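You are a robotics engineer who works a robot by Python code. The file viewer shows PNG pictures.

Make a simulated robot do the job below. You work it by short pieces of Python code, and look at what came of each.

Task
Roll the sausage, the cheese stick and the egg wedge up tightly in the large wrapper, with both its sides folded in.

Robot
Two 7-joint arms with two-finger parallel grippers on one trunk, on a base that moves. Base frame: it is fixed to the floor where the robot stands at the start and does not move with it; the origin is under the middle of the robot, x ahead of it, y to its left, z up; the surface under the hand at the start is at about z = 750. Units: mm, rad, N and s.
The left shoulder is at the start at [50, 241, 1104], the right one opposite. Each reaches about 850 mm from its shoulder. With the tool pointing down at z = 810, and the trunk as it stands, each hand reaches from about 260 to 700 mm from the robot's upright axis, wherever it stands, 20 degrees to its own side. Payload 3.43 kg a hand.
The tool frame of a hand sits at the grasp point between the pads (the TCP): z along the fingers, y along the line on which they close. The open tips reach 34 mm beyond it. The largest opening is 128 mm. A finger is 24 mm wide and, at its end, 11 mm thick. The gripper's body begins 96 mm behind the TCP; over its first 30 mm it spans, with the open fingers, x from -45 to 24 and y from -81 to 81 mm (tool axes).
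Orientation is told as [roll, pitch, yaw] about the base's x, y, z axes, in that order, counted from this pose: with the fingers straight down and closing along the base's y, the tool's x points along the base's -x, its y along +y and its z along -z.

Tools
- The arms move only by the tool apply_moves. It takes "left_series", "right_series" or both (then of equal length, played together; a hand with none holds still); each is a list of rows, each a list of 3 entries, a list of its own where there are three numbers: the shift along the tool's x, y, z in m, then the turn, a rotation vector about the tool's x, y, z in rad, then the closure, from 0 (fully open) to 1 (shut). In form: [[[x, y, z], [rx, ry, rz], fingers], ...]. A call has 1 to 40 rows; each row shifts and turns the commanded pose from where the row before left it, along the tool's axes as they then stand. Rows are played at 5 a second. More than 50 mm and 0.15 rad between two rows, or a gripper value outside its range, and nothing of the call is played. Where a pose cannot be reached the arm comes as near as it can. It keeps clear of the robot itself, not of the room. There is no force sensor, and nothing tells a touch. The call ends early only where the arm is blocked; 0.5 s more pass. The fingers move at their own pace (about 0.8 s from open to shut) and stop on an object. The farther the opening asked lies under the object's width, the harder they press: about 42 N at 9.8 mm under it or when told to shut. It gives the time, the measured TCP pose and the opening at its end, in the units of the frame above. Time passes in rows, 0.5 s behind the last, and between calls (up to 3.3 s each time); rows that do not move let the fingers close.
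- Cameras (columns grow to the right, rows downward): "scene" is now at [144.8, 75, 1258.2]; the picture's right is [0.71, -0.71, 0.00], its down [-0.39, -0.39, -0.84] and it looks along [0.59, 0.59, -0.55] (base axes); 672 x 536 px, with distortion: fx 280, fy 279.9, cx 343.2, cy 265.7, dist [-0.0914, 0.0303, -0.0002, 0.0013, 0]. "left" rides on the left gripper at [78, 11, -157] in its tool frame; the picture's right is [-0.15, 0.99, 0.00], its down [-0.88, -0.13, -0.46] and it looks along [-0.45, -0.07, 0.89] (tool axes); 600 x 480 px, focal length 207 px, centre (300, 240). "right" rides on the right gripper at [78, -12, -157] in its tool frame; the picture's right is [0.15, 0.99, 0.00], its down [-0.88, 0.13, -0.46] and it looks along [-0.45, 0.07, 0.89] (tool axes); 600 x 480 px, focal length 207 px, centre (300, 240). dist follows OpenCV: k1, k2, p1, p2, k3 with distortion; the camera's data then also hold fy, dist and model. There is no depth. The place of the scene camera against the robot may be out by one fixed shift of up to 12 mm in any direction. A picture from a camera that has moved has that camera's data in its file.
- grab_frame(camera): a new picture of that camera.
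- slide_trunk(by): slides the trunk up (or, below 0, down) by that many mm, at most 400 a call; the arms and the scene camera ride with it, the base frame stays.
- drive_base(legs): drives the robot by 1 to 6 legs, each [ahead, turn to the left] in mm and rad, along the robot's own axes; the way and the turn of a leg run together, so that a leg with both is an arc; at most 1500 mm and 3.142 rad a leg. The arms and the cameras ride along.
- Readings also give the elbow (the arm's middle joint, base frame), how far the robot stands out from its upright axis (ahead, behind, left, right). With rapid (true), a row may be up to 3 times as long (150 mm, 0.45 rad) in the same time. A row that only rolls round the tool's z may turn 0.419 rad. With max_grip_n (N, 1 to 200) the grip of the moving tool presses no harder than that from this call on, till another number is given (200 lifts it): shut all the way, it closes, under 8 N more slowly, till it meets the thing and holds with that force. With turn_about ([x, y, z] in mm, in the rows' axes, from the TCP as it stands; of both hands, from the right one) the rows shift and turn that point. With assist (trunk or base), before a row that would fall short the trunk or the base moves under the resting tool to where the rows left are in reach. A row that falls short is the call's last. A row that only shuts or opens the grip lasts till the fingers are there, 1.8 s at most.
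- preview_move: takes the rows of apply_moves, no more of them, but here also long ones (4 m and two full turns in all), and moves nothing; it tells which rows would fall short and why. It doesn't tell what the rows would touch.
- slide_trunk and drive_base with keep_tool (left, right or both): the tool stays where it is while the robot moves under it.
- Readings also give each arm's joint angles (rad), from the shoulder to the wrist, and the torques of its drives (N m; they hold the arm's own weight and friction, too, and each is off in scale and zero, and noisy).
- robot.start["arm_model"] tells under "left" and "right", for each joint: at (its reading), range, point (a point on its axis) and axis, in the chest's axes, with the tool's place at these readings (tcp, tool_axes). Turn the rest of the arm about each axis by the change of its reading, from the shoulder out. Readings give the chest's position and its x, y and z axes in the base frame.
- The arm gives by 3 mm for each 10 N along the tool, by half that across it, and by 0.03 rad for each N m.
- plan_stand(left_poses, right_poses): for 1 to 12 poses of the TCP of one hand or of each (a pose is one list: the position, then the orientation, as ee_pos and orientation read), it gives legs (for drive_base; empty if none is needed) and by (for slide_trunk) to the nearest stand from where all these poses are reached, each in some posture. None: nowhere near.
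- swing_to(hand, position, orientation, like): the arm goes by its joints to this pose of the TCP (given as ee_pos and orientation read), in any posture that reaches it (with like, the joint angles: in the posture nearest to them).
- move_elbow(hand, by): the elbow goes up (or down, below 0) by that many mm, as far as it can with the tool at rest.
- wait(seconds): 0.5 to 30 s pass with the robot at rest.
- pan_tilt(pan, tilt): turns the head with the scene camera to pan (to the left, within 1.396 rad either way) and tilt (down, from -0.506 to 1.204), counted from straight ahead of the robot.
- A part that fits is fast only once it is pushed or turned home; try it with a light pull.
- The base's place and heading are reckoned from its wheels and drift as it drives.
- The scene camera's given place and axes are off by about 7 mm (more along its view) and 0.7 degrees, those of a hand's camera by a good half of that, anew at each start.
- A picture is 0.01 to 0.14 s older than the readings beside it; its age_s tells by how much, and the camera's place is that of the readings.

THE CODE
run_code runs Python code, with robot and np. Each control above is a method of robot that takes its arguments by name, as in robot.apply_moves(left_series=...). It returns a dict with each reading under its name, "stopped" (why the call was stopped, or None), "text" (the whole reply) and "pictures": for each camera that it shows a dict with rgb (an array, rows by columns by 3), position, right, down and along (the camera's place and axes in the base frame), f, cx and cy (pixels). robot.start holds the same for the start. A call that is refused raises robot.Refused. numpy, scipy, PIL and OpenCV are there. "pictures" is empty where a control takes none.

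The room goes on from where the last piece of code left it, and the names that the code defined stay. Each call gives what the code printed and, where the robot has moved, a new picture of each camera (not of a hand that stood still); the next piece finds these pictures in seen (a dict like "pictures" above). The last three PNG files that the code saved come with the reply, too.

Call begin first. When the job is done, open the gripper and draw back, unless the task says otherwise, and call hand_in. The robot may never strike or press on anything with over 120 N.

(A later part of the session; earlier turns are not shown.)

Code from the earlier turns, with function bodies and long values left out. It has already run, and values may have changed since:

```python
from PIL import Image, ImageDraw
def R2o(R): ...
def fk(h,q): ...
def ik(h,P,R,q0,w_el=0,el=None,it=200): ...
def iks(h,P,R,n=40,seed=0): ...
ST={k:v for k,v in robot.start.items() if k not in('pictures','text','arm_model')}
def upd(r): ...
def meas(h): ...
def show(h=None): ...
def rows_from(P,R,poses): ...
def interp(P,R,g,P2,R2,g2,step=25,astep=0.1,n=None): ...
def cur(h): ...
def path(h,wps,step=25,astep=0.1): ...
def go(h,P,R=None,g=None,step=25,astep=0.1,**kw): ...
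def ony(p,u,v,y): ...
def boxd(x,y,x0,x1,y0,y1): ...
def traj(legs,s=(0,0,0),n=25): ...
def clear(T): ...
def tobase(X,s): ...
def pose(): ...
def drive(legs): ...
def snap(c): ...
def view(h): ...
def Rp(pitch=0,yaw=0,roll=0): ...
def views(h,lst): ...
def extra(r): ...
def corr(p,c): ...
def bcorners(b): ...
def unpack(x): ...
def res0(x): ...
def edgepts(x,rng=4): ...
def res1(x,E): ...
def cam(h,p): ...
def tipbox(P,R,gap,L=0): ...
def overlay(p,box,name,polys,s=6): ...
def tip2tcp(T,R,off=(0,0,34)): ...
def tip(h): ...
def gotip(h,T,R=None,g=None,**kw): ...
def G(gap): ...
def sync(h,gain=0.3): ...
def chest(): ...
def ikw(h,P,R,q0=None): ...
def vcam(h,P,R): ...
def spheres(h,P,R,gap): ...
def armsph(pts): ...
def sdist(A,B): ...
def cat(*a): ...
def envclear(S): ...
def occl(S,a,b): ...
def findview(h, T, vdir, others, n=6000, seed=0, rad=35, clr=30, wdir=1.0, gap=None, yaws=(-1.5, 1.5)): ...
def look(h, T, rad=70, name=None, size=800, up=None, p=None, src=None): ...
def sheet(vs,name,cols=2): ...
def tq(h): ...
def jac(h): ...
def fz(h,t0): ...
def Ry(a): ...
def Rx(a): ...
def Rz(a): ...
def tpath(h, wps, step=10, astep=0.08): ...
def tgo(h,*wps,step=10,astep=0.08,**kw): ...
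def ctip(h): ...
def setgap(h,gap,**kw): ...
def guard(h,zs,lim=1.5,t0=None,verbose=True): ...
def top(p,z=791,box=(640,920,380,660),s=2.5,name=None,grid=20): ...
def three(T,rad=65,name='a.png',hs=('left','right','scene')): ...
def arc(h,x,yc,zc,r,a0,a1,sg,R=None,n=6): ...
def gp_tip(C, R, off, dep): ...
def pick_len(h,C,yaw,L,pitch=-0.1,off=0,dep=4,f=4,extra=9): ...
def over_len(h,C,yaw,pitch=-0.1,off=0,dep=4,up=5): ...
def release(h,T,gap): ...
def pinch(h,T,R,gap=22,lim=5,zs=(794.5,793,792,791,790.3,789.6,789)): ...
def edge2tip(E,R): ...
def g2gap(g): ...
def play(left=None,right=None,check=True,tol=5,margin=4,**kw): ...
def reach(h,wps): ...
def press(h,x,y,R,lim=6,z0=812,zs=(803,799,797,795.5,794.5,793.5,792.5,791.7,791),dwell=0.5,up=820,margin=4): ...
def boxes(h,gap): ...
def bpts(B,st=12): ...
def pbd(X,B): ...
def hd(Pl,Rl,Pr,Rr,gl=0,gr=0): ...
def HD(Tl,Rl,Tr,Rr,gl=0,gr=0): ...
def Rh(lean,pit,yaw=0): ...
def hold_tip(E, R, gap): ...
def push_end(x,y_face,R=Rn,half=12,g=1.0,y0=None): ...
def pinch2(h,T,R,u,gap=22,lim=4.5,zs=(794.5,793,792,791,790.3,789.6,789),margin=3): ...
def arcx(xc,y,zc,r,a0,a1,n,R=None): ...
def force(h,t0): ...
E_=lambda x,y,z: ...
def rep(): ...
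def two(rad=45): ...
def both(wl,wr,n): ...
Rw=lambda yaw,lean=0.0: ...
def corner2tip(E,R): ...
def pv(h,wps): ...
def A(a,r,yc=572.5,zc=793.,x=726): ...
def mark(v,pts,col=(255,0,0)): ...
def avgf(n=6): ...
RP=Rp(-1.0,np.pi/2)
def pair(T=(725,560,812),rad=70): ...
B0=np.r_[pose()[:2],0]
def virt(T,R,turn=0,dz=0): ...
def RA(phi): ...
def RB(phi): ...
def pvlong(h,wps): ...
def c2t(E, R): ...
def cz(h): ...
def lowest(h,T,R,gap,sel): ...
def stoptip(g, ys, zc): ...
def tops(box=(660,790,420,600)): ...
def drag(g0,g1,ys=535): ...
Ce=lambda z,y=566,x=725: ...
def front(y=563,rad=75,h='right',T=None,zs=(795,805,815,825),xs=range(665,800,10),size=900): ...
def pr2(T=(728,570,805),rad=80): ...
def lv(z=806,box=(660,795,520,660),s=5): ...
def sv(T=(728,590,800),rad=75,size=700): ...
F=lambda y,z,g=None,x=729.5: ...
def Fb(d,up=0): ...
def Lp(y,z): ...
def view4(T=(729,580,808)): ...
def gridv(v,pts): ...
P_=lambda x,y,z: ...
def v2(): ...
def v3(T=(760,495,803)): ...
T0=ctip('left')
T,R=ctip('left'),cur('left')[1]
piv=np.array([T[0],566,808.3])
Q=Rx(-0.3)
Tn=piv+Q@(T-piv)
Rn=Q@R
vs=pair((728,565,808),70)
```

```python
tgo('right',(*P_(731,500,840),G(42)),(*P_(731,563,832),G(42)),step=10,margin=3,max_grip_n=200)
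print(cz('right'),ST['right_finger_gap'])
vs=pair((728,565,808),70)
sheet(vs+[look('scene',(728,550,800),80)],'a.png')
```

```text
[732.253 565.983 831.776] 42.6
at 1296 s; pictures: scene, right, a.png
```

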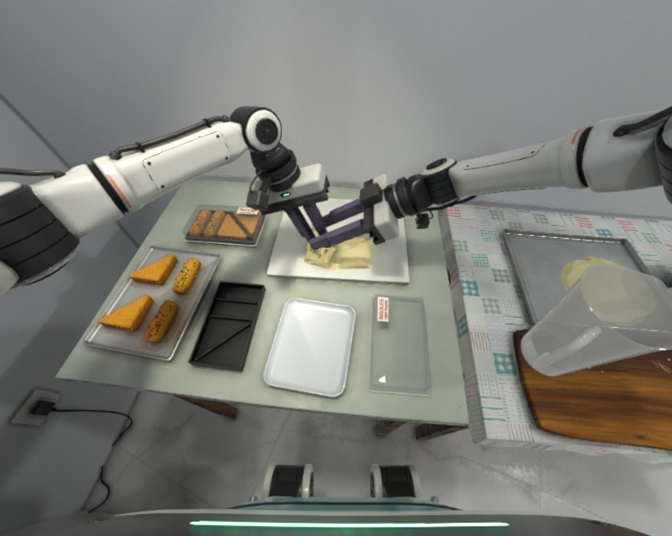

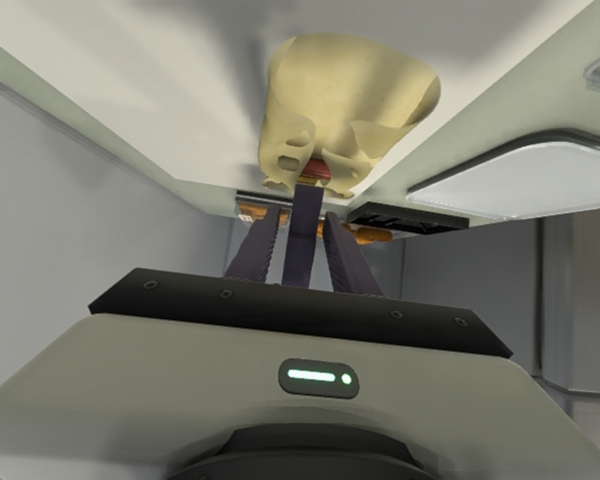

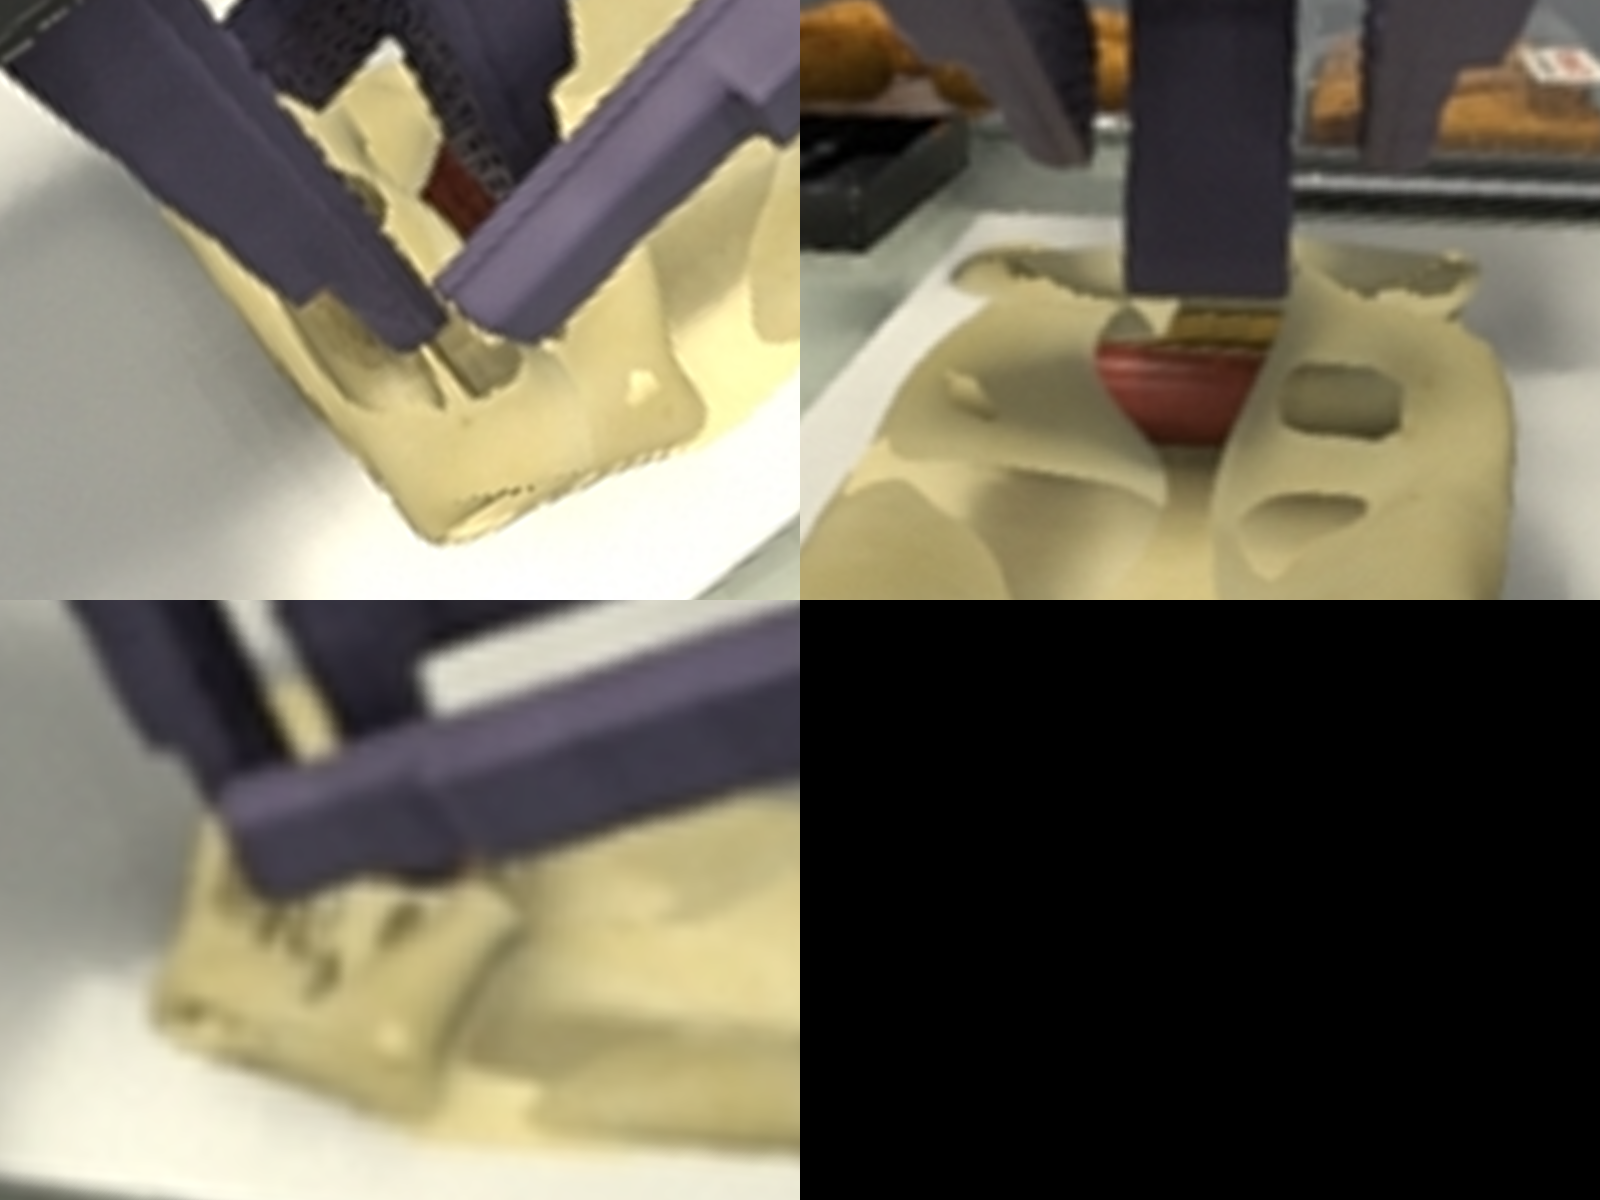

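```python
tgo('right',P_(728,562,822),step=4,margin=2)
print(cz('right')); t0=tq('right')
for z in (816,813,811,809.5,808.3):
    tgo('right',P_(728,562,z),step=3,margin=2,check=False,tol=8); f=fz('right',t0); print(z,cz('right'),round(f,1))
    if f>2.0: break
vs=pair((728,565,808),70)
sheet(vs+[look('scene',(728,550,800),80)],'a.png')
```

```text
[729.485 562.698 820.11 ]
816 [729.785 562.198 814.31 ] 0.5
813 [730.385 562.298 812.71 ] 1.0
811 [729.597 562.198 810.61 ] 0.5
809.5 [729.565 562.398 808.61 ] 0.7
808.3 [729.865 563.183 807.777] 2.8
at 1301 s; pictures: scene, right, a.png
```

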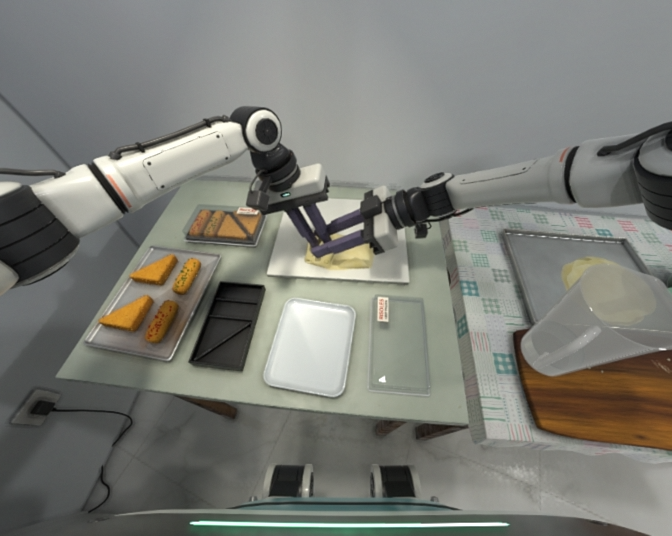

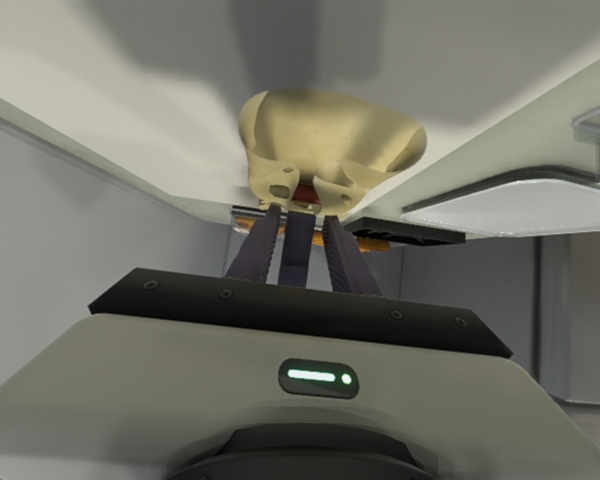

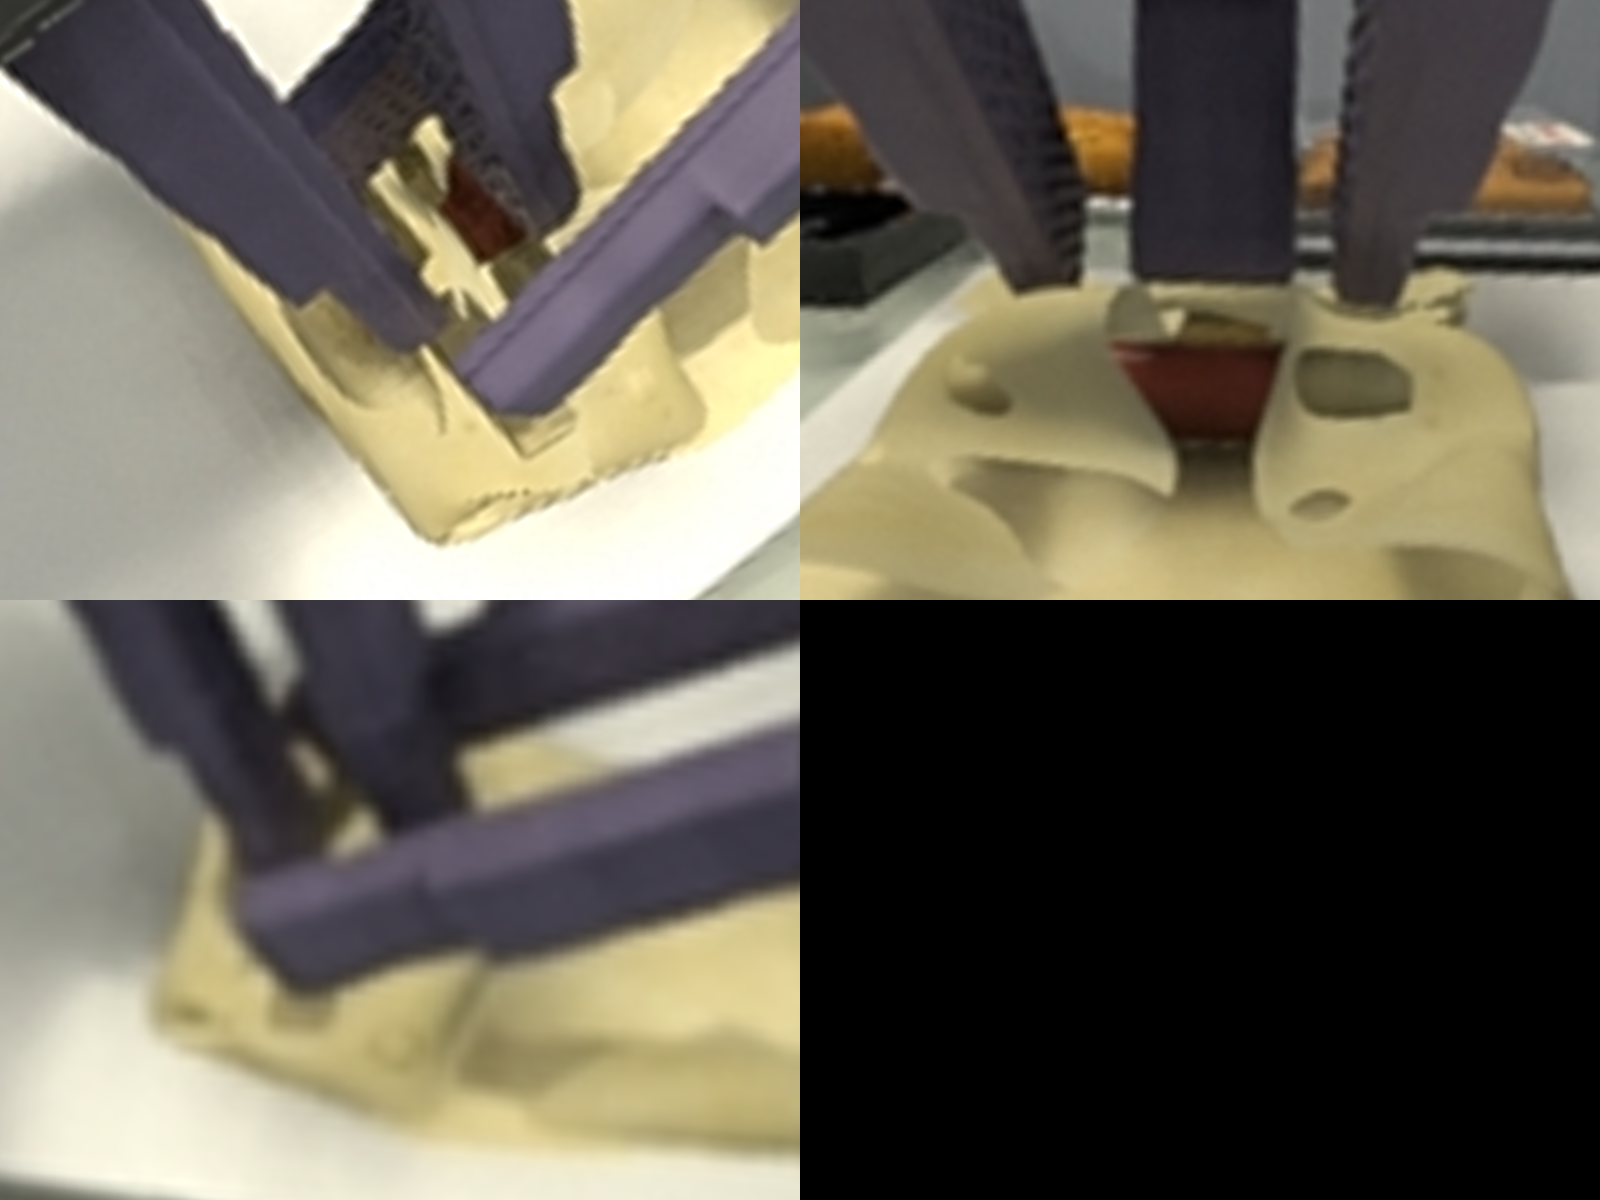

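```python
T=ctip('left')
tgo('left',(T+np.array([0,0,25]),),step=4,margin=2)
tgo('left',([731,600,880],),step=10,margin=2)
print(tip('left'),cz('right'),fz('right',t0))
vs=[look('left',(728,560,808),70,up=[1,0,0]),look('right',(728,565,808),70)]
sheet(vs+[look('scene',(728,550,800),80)],'a.png')
lv(806,(660,795,500,620),6).save('b.png')
```

```text
[732.064 600.447 881.413] [729.753 563.112 807.599] 2.939735968558359
at 1305 s; pictures: scene, left, a.png, b.png
```

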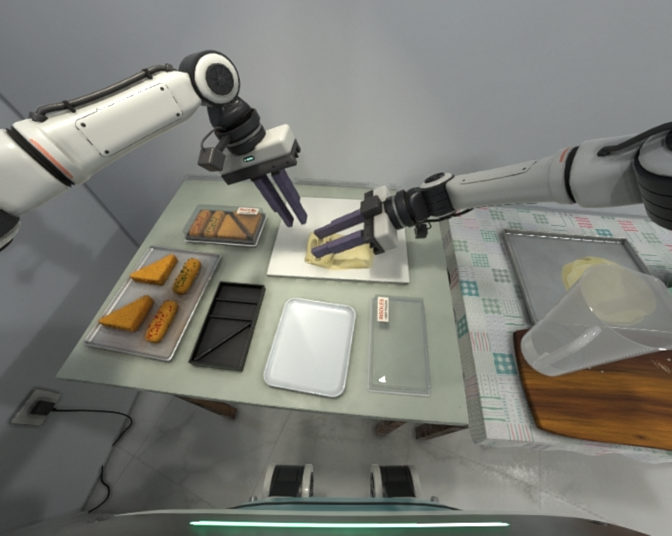

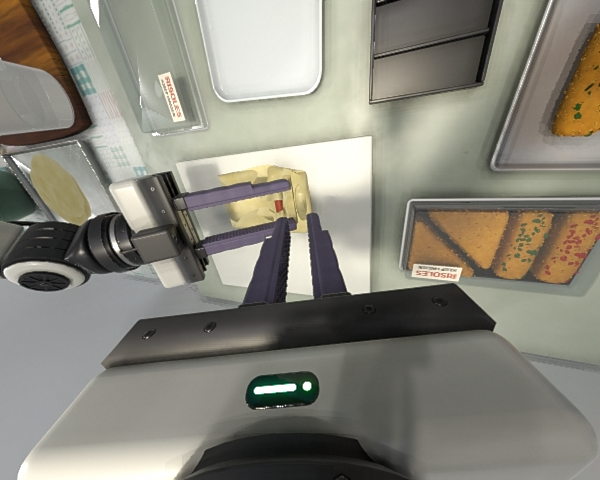

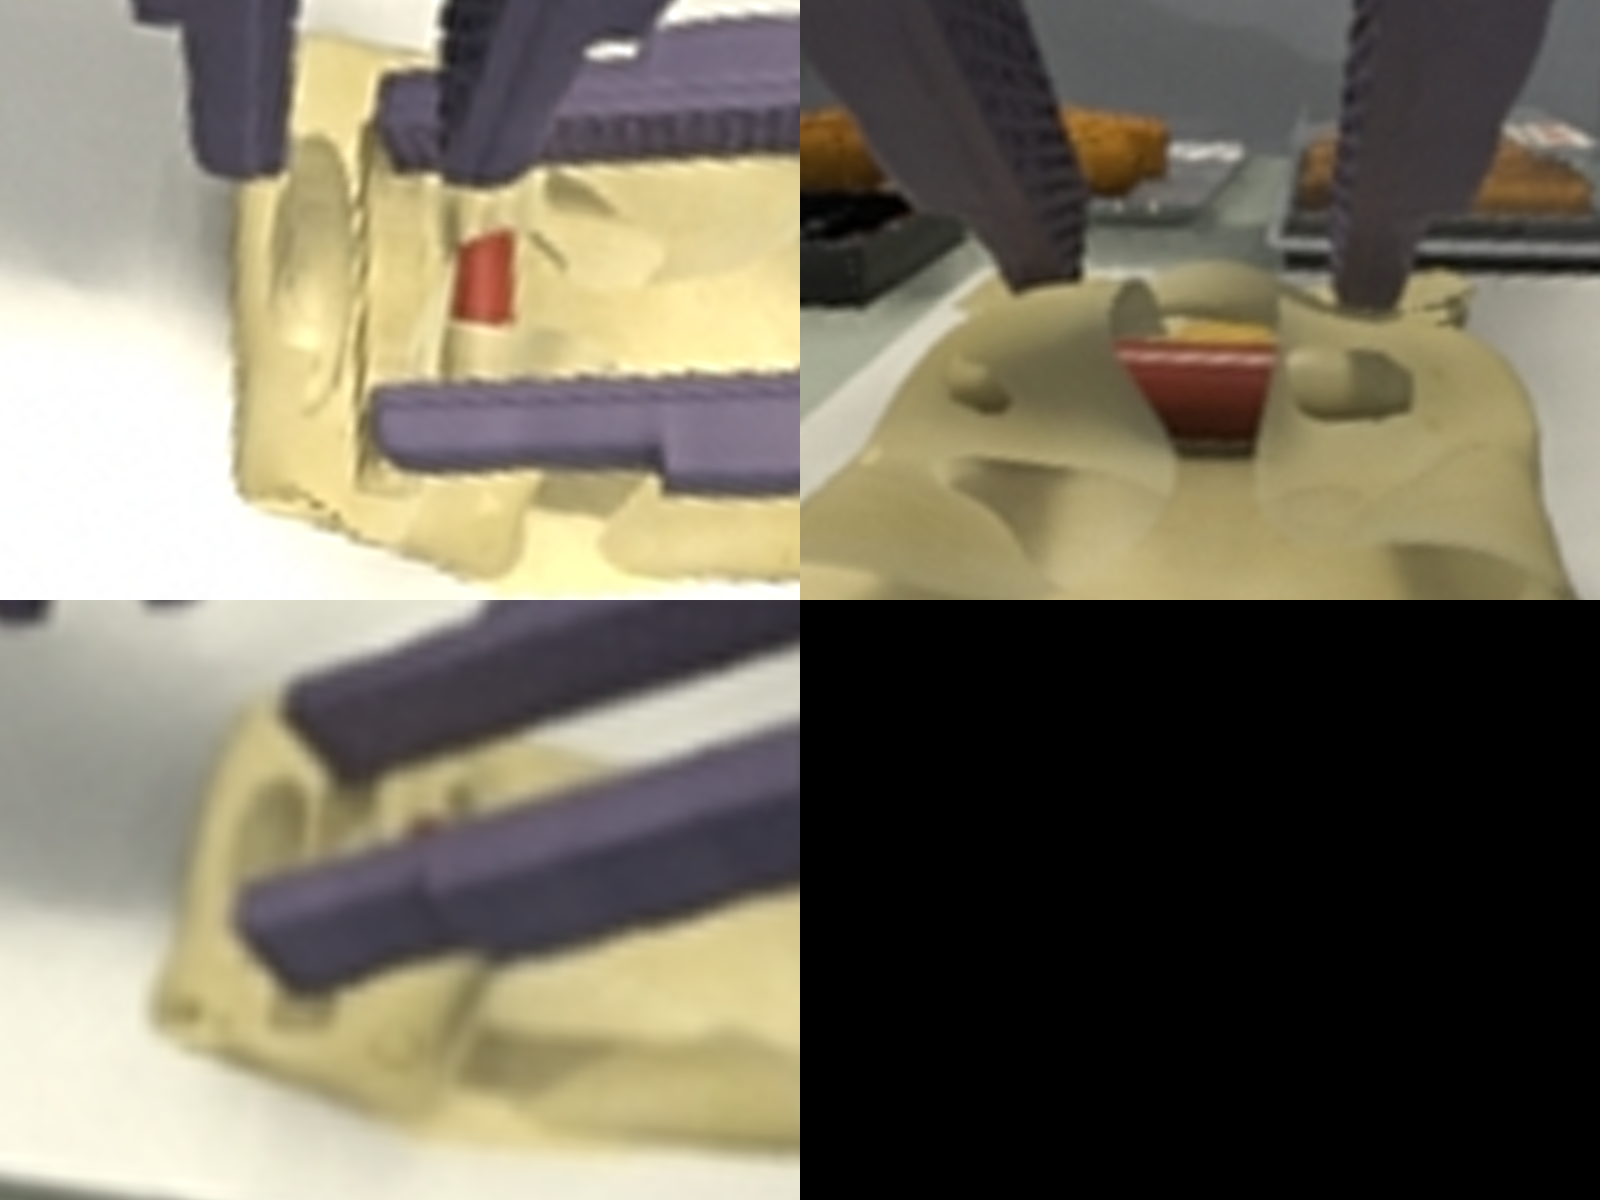

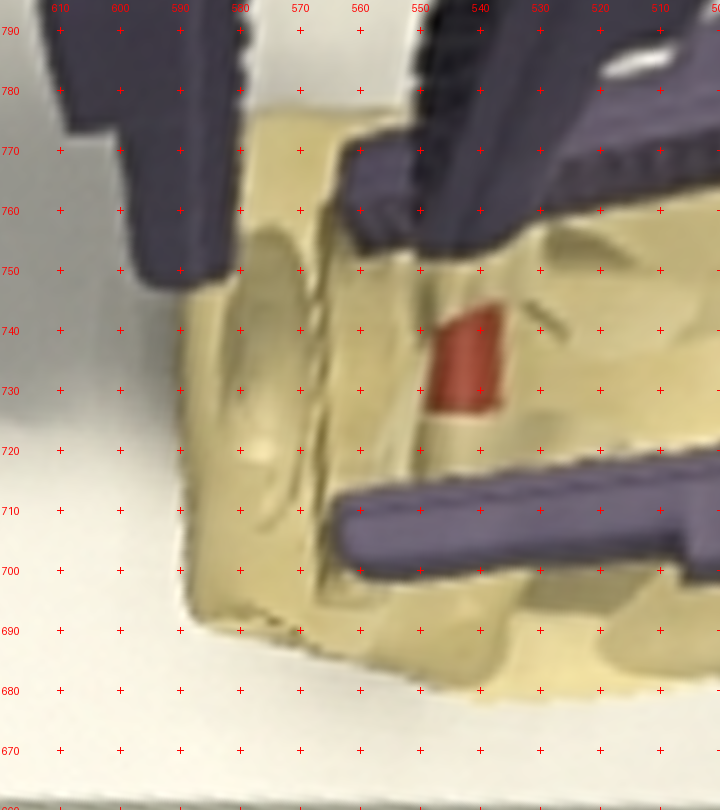

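```python
print(ST['left_joint_angles'] if 'left_joint_angles' in ST else [k for k in ST])
def stroke(turn,y0=546,dz=0,phis=(-1.08,-0.7,-0.35,0,0.35,0.7,0.9,1.05)):
    w=[virt([727,640,900],RB(-0.5),turn,dz),virt([727,620,860],RB(-1.08),turn,dz)]
    for p in phis: w.append(virt([727,y0-8.5*(p+1.08),803],RB(p),turn,dz))
    return w
print(B0,pose())
for turn in (0,-0.2,-0.3,-0.4):
    print(turn,pvlong('left',stroke(turn)))
```

```text
['stopped', 't', 'left_ee_pos', 'left_orientation', 'left_finger_gap', 'left_joint angles', 'left_joint torques', 'left_elbow', 'right_ee_pos', 'right_orientation', 'right_finger_gap', 'right_joint angles', 'right_joint torques', 'right_elbow', 'trunk travel left (down, up)', 'robot x, y, heading', 'stands out', 'chest position', 'chest axes', 'head pan, tilt', "right joints allow a turn about the tool's z of", "left joints allow a turn about the tool's z of", 'stopped in leg 1', 'stopped in leg 2', 'right hand out of reach, approached as far as the arm can']
[175.9 483.2   0. ] [175.9   483.2     0.055]
0 left hand would fall short: row 7, 8, 9, 10 (row 7: the arm would meet the other arm; short by 4.0 mm and 0.105 rad; no clear posture reaches the last pose from here; with assist the robot looks for a place from which the rows are in reach)
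-0.2 left hand would fall short: row 9, 10 (row 9: the arm is stretched; short by 9.0 mm and 0.227 rad; no clear posture reaches the last pose from here; it does with the base 200.0 mm ahead and 0.0 to the left; it does with the tool turned by [-0.332, -0.262, -0.314] rad about the base axes; with assist the robot looks for a place from which the rows are in reach)
-0.3 left hand would fall short: row 9, 10 (row 9: the arm would meet the robot's body; short by 3.0 mm and 0.07 rad; no clear posture reaches the last pose from here; it does with the base 100.0 mm ahead and 0.0 to the left and the trunk moved by -150.0; it does with the tool turned by [-0.297, -0.279, -0.314] rad about the base axes; with assist the robot looks for a place from which the rows are in reach)
-0.4 left hand would fall short: row 10 (row 10: the arm is stretched; short by 4.0 mm and 0.087 rad; the last pose is in reach with the trunk moved by -50.0 mm; with assist the robot looks for a place from which the rows are in reach)
at 1305 s; pictures: scene
```

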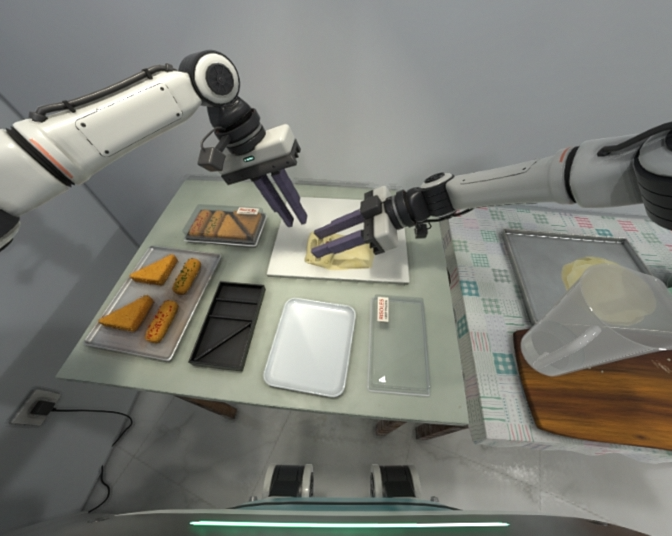

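```python
def stroke(turn,dy=60,dz=0,y0=546,phis=(-1.08,-0.7,-0.35,0,0.35,0.7,0.9,1.0,1.08)):
    w=[virt([727,640,900],RB(-0.5),turn,dz),virt([727,620,860],RB(-1.08),turn,dz)]
    for p in phis: w.append(virt([727,y0+dy*min(1,(p+1.08)/1.4),803],RB(p),turn,dz))
    return w
for turn,dy,dz in ((-0.3,40,0),(-0.3,40,-60),(-0.3,60,0),(-0.3,60,-60),(-0.4,20,0),(-0.4,20,-60),(-0.4,40,-60),(-0.4,0,-80),(-0.35,40,-60)):
    print(turn,dy,dz,pvlong('left',stroke(turn,dy,dz))[:150])
print(ST['stands out'],ST['trunk travel left (down, up)'],ST['left_joint angles'],ST['right_joint angles'])
```

```text
-0.3 40 0 left hand would fall short: row 11 (row 11: the arm would meet the robot's body; short by 2.0 mm and 0.052 rad; the last pose is in reach with the tru
-0.3 40 -60 every row is in reach
-0.3 60 0 every row is in reach
-0.3 60 -60 every row is in reach
-0.4 20 0 every row is in reach
-0.4 20 -60 every row is in reach
-0.4 40 -60 every row is in reach
-0.4 0 -80 every row is in reach
-0.35 40 -60 every row is in reach
[617.0, 280.0, 433.0, 374.0] [-346.0, 55.0] [1.342, 0.466, -1.302, 1.237, 1.578, -1.449, 0.677] [1.543, 0.237, -2.377, 1.075, -2.768, -0.677, -2.026]
at 1305 s; pictures: scene
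```

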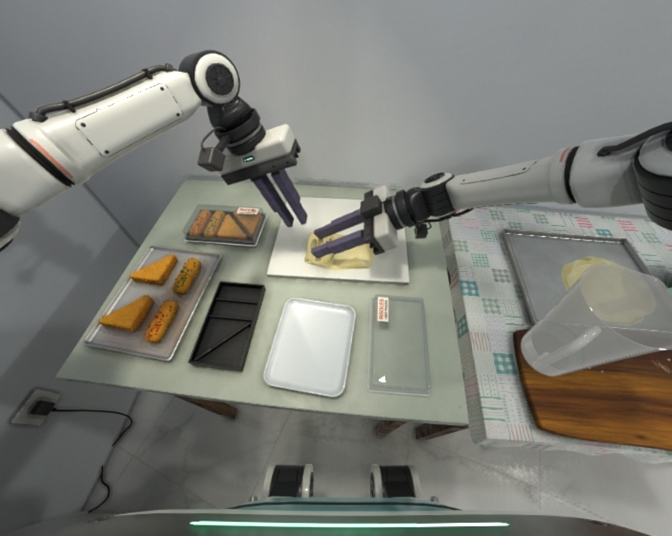

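```python
tgo('left',([727,640,900],RB(-0.5),G(108)),step=15,astep=0.1,margin=10,max_grip_n=200)
print(tip('left'),ST['left_orientation'],ST['left_joint angles'])
lv(803,(660,795,480,620),6).save('b.png')
vs=[look('left',(728,550,808),80,up=[0,-1,0]),look('scene',(728,550,800),80)]
sheet(vs,'a.png'); print(vs[0]['position'])
```

```text
[726.218 640.44  899.995] [0.003, 0.502, 1.572] [1.316, 0.628, -1.246, 1.255, 1.754, -1.415, 2.087]
[ 716.855  661.343 1110.992]
at 1309 s; pictures: scene, left, b.png, a.png
```

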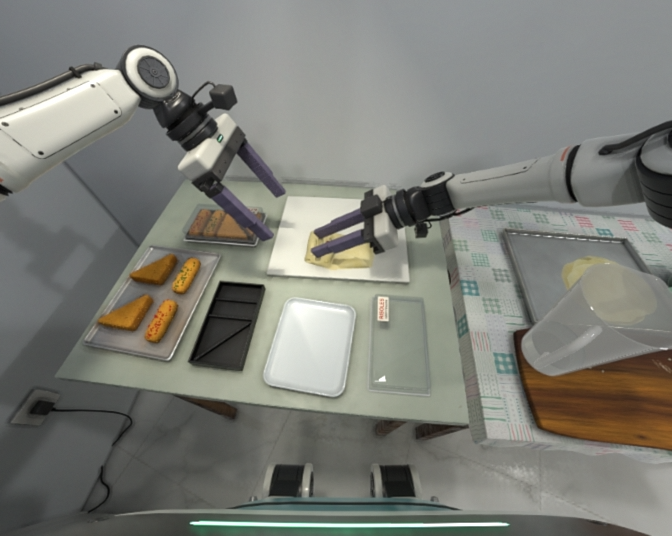

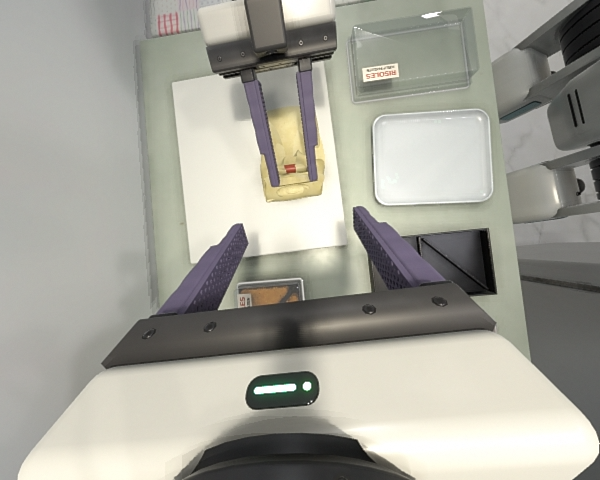

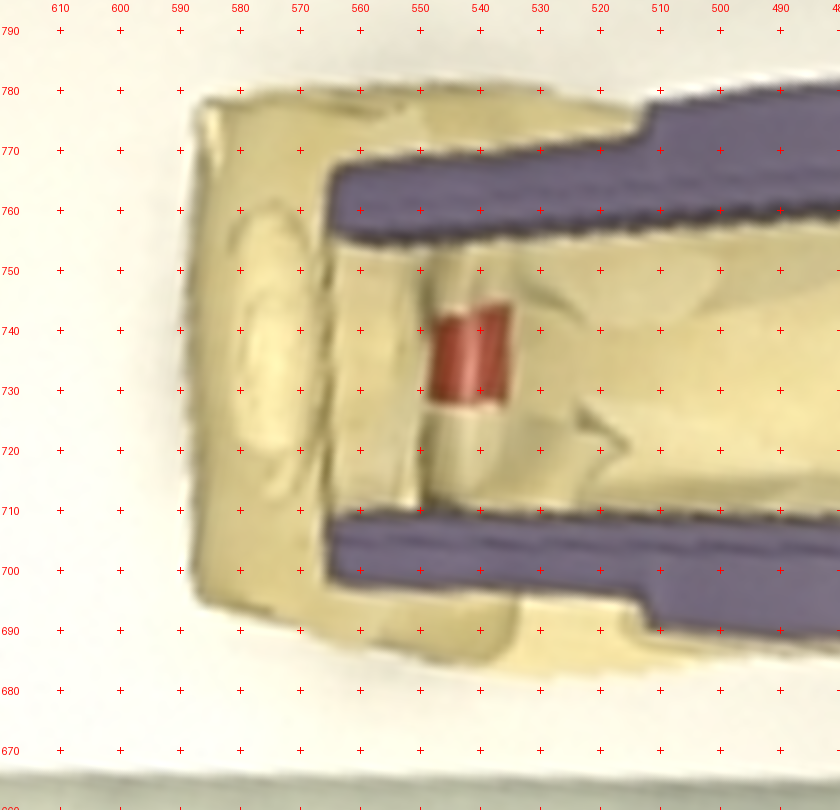

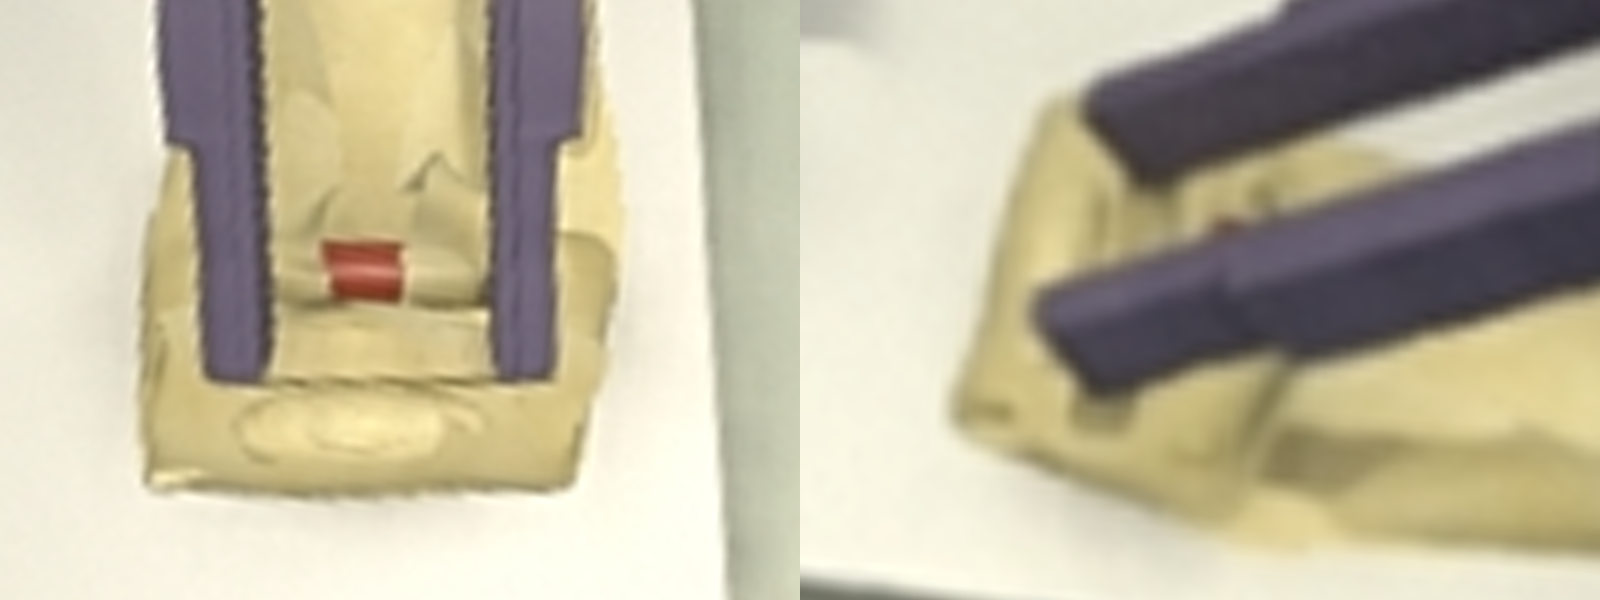

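```python
Rg=RB(-1.08); Tg=c2t([729,545,794.5],Rg); print(Tg)
print(lowest('left',Tg,Rg,108,lambda X:(X[:,0]>735)&(X[:,1]>700)), lowest('left',Tg,Rg,108,lambda X:(X[:,1]>620)))
Pr,Rr=meas('right'); print([round(hd(tip2tcp(Tg,Rg),Rg,Pr,Rr,g,42.6),1) for g in (108,90,80,74,70)])
tgo('left',([729,600,850],Rg),(Tg+np.array([0,12,14]),Rg),step=10,astep=0.08,margin=5)
print(cz('left'),ST['left_orientation'],ST['left_joint angles'])
vs=[look('left',(728,550,808),80,up=[0,-1,0]),look('right',(728,560,808),80),look('scene',(728,560,800),90)]
sheet(vs,'a.png')
```

```text
[729.    539.344 805.083]
[813.    703.081 838.162] [810.    675.208 826.668]
[np.float64(13.0), np.float64(4.0), np.float64(-1.0), np.float64(-1.1), np.float64(-1.1)]
[727.83  556.529 809.246] [0.008, 1.074, 1.575] [0.937, 0.45, -1.028, 0.894, 2.096, -1.236, 1.548]
at 1312 s; pictures: scene, left, a.png
```

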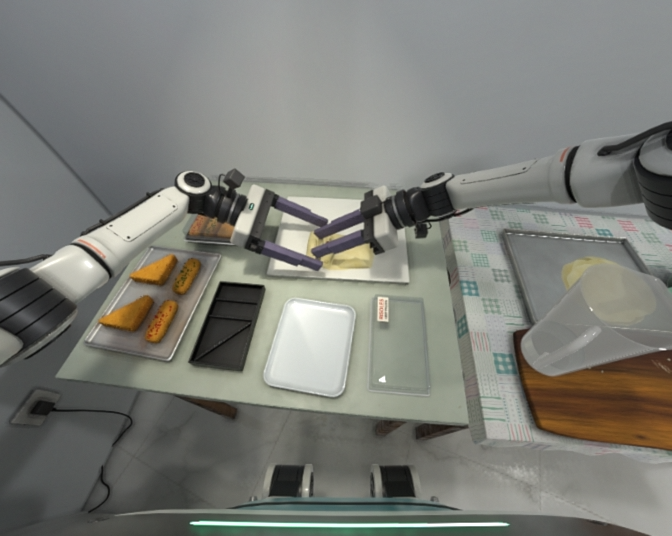

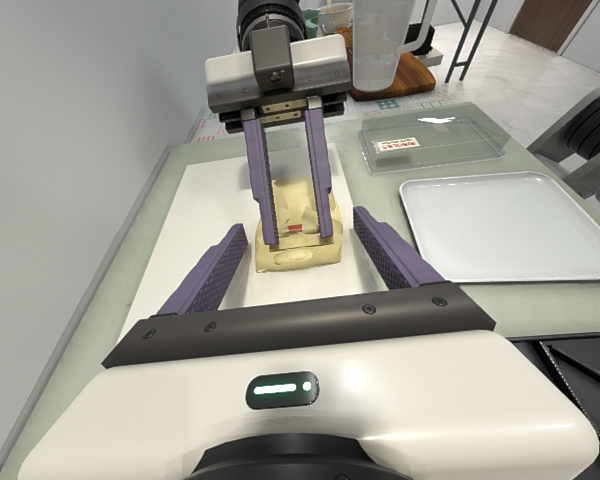

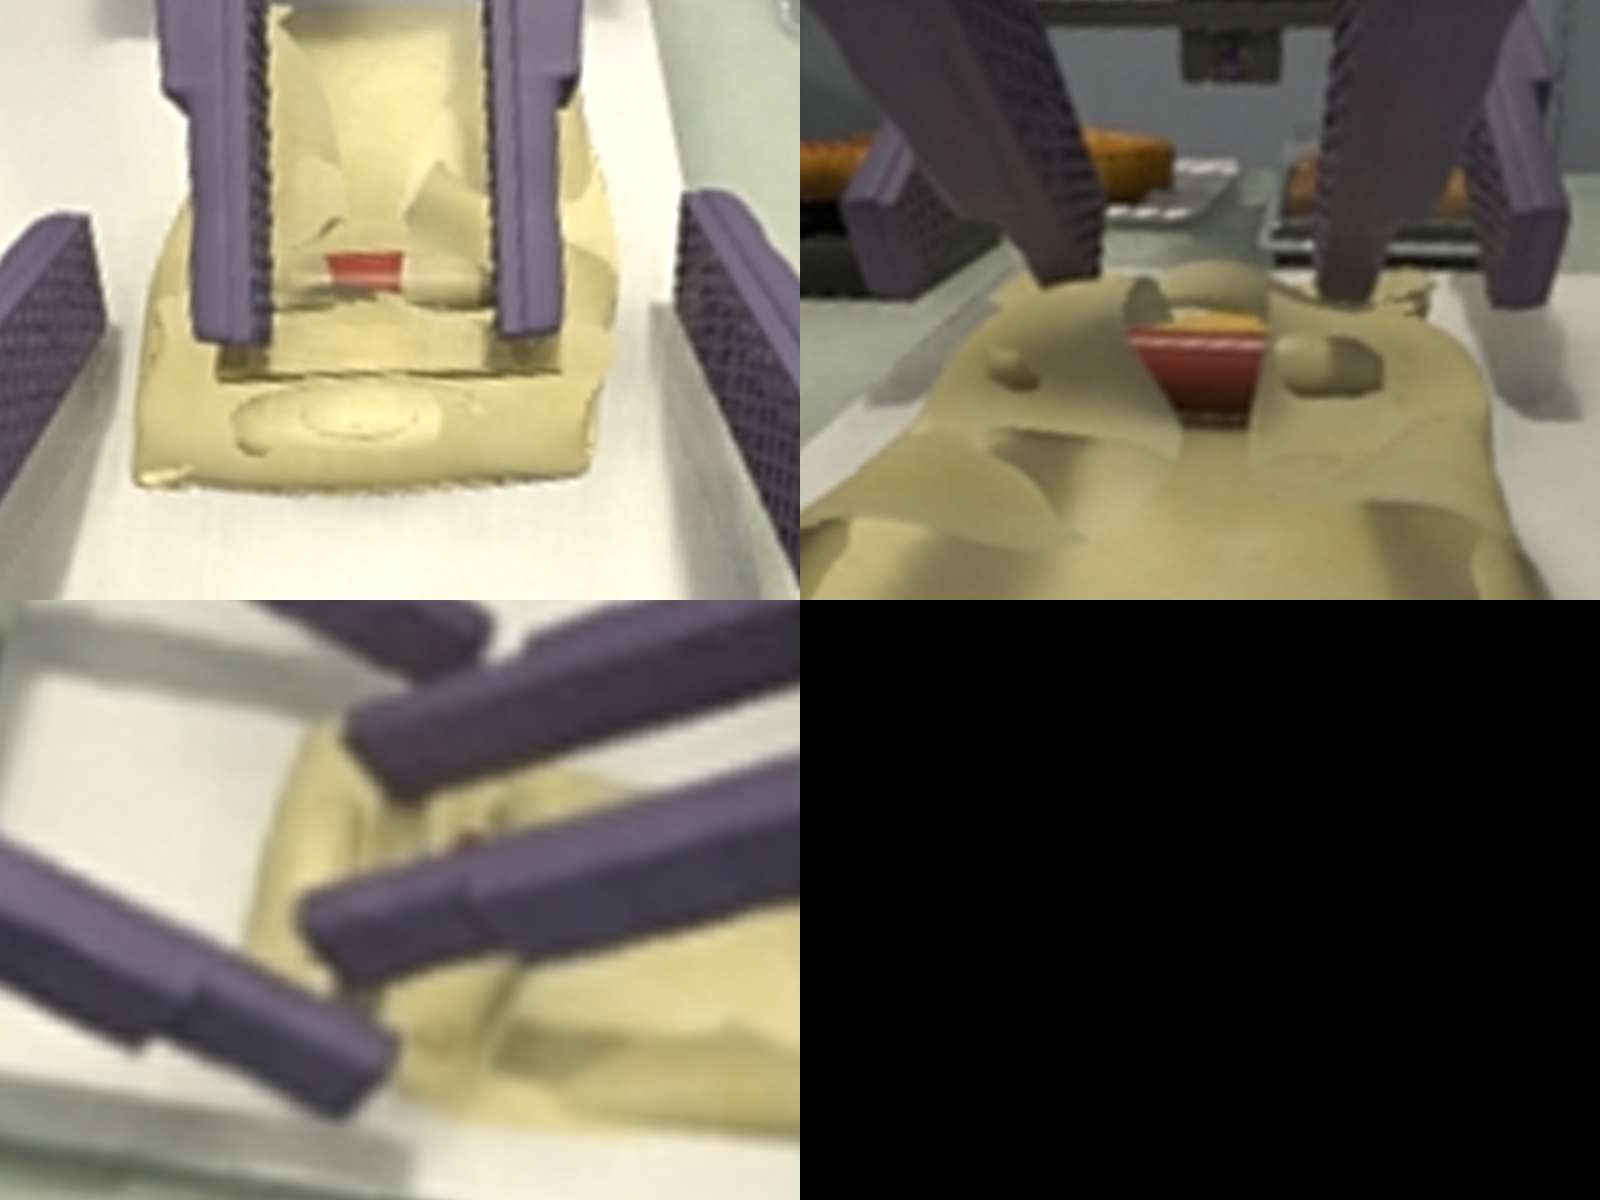

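```python
PH0=-1.14; Rg=RB(PH0); Tg=c2t([729.5,544.5,794.5],Rg); print(Tg)
print(lowest('left',Tg,Rg,108,lambda X:(X[:,0]>735)&(X[:,1]>700)), lowest('left',Tg,Rg,108,lambda X:(X[:,1]>620)))
tgo('left',(Tg+np.array([0,3,8]),Rg),step=5,astep=0.04,margin=5); print(cz('left')); tl=tq('left')
for dz in (4,2,0.5,-0.5):
    tgo('left',(Tg+np.array([0,0,dz]),Rg),step=3,margin=5,check=False); f=fz('left',tl); print(dz,cz('left'),round(f,1))
    if f>2.5 or cz('left')[2]<794.8: break
vs=[look('left',(728,550,808),80,up=[0,-1,0]),look('right',(728,560,808),80),look('scene',(728,560,800),90)]
sheet(vs,'a.png')
```

```text
[729.5   539.489 805.404]
[813.5   704.915 828.604] [779.643 676.403 818.802]
[728.95  547.943 802.572]
4 [730.57  543.743 798.572] 0.4
2 [728.018 543.943 796.972] 0.5
0.5 [729.286 542.817 796.198] 0.5
-0.5 [729.418 543.218 794.698] 0.6
at 1315 s; pictures: scene, left, a.png
```

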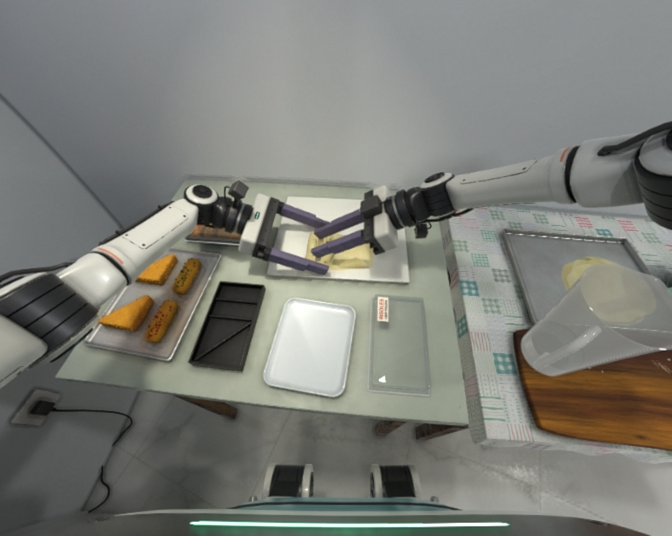

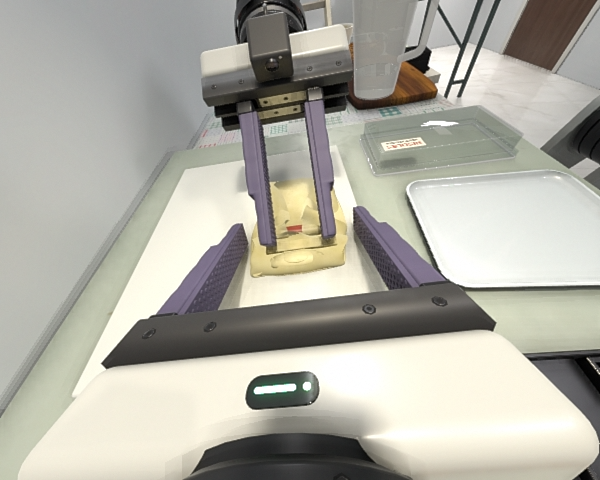

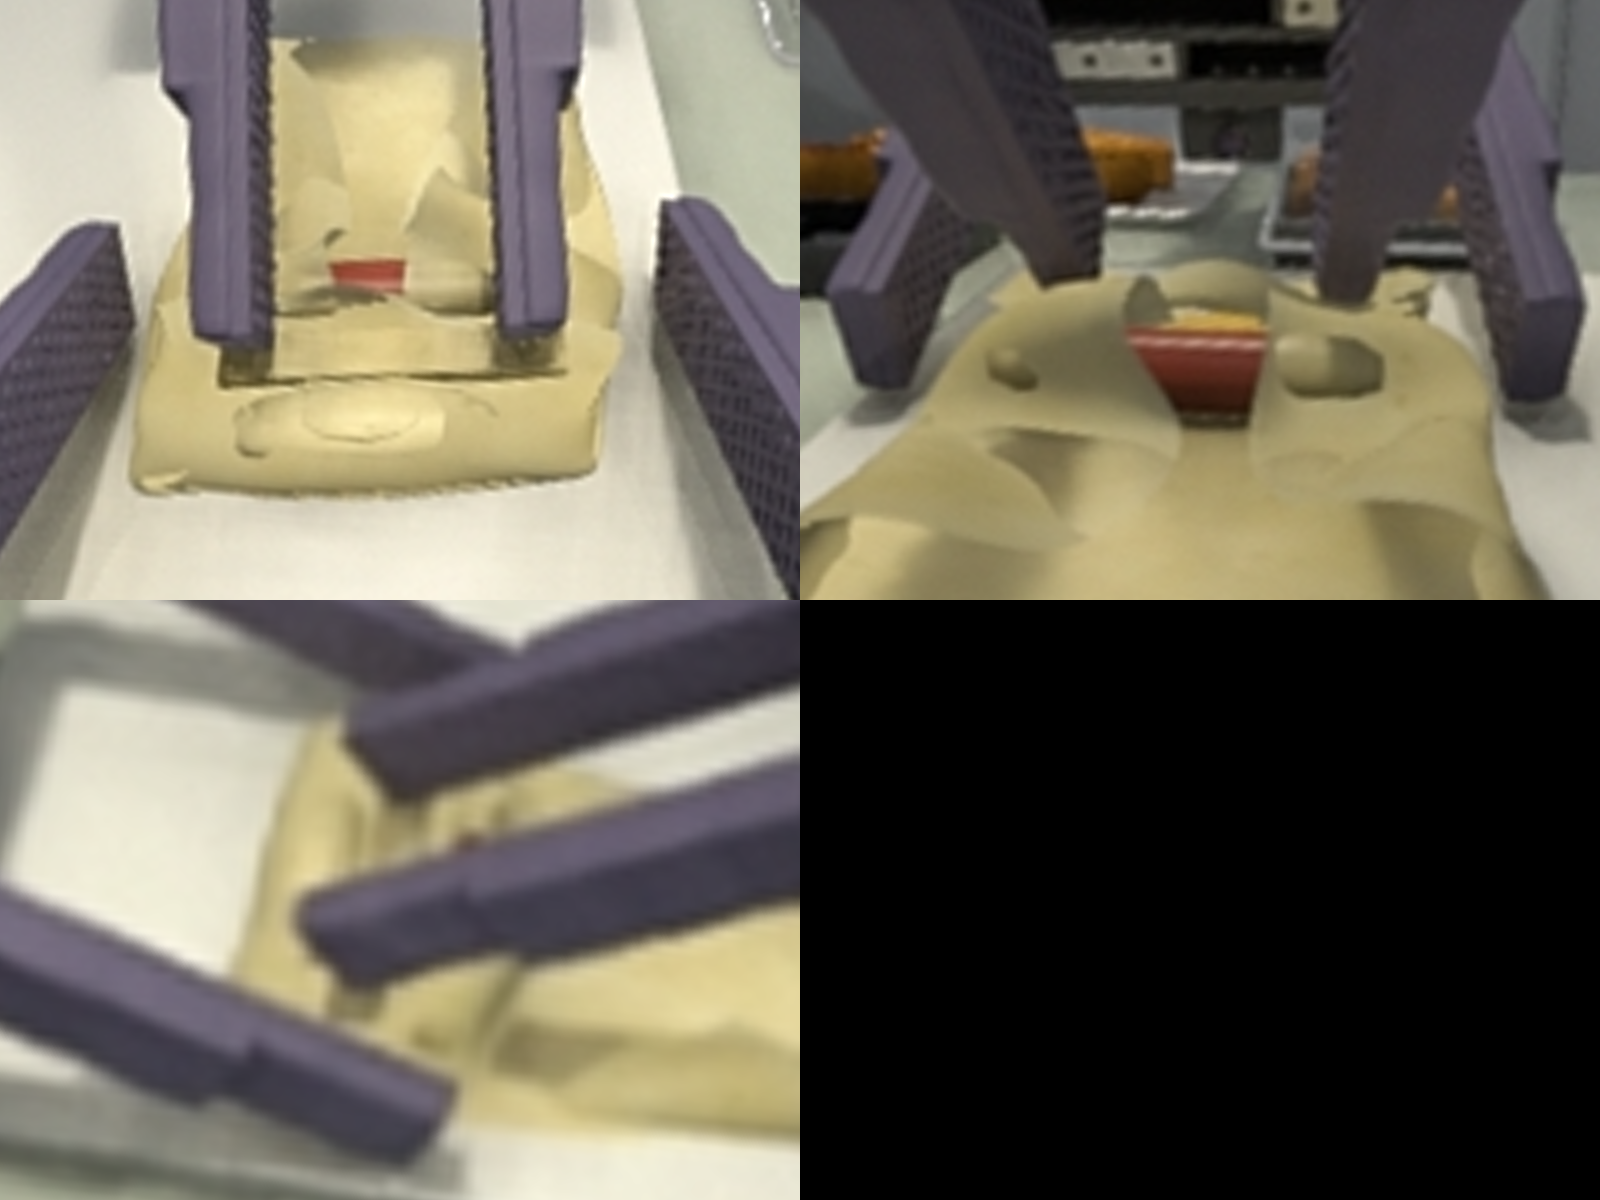

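```python
def three2(T=(728,555,808),r=80): return [look('left',T,r,up=[0,-1,0]),look('right',T,r),look('scene',T,r+10)]
for g in (98,90,84):
    go('left',None,None,G(g),check=False,margin=-10,max_grip_n=4); print(g,ST['left_finger_gap'],cz('left'))
sheet(three2(),'a.png')
```

```text
98 97.9 [729.642 542.967 795.15 ]
90 89.3 [729.518 543.117 794.799]
84 83.5 [729.267 543.017 794.999]
at 1318 s; pictures: scene, left, a.png
```

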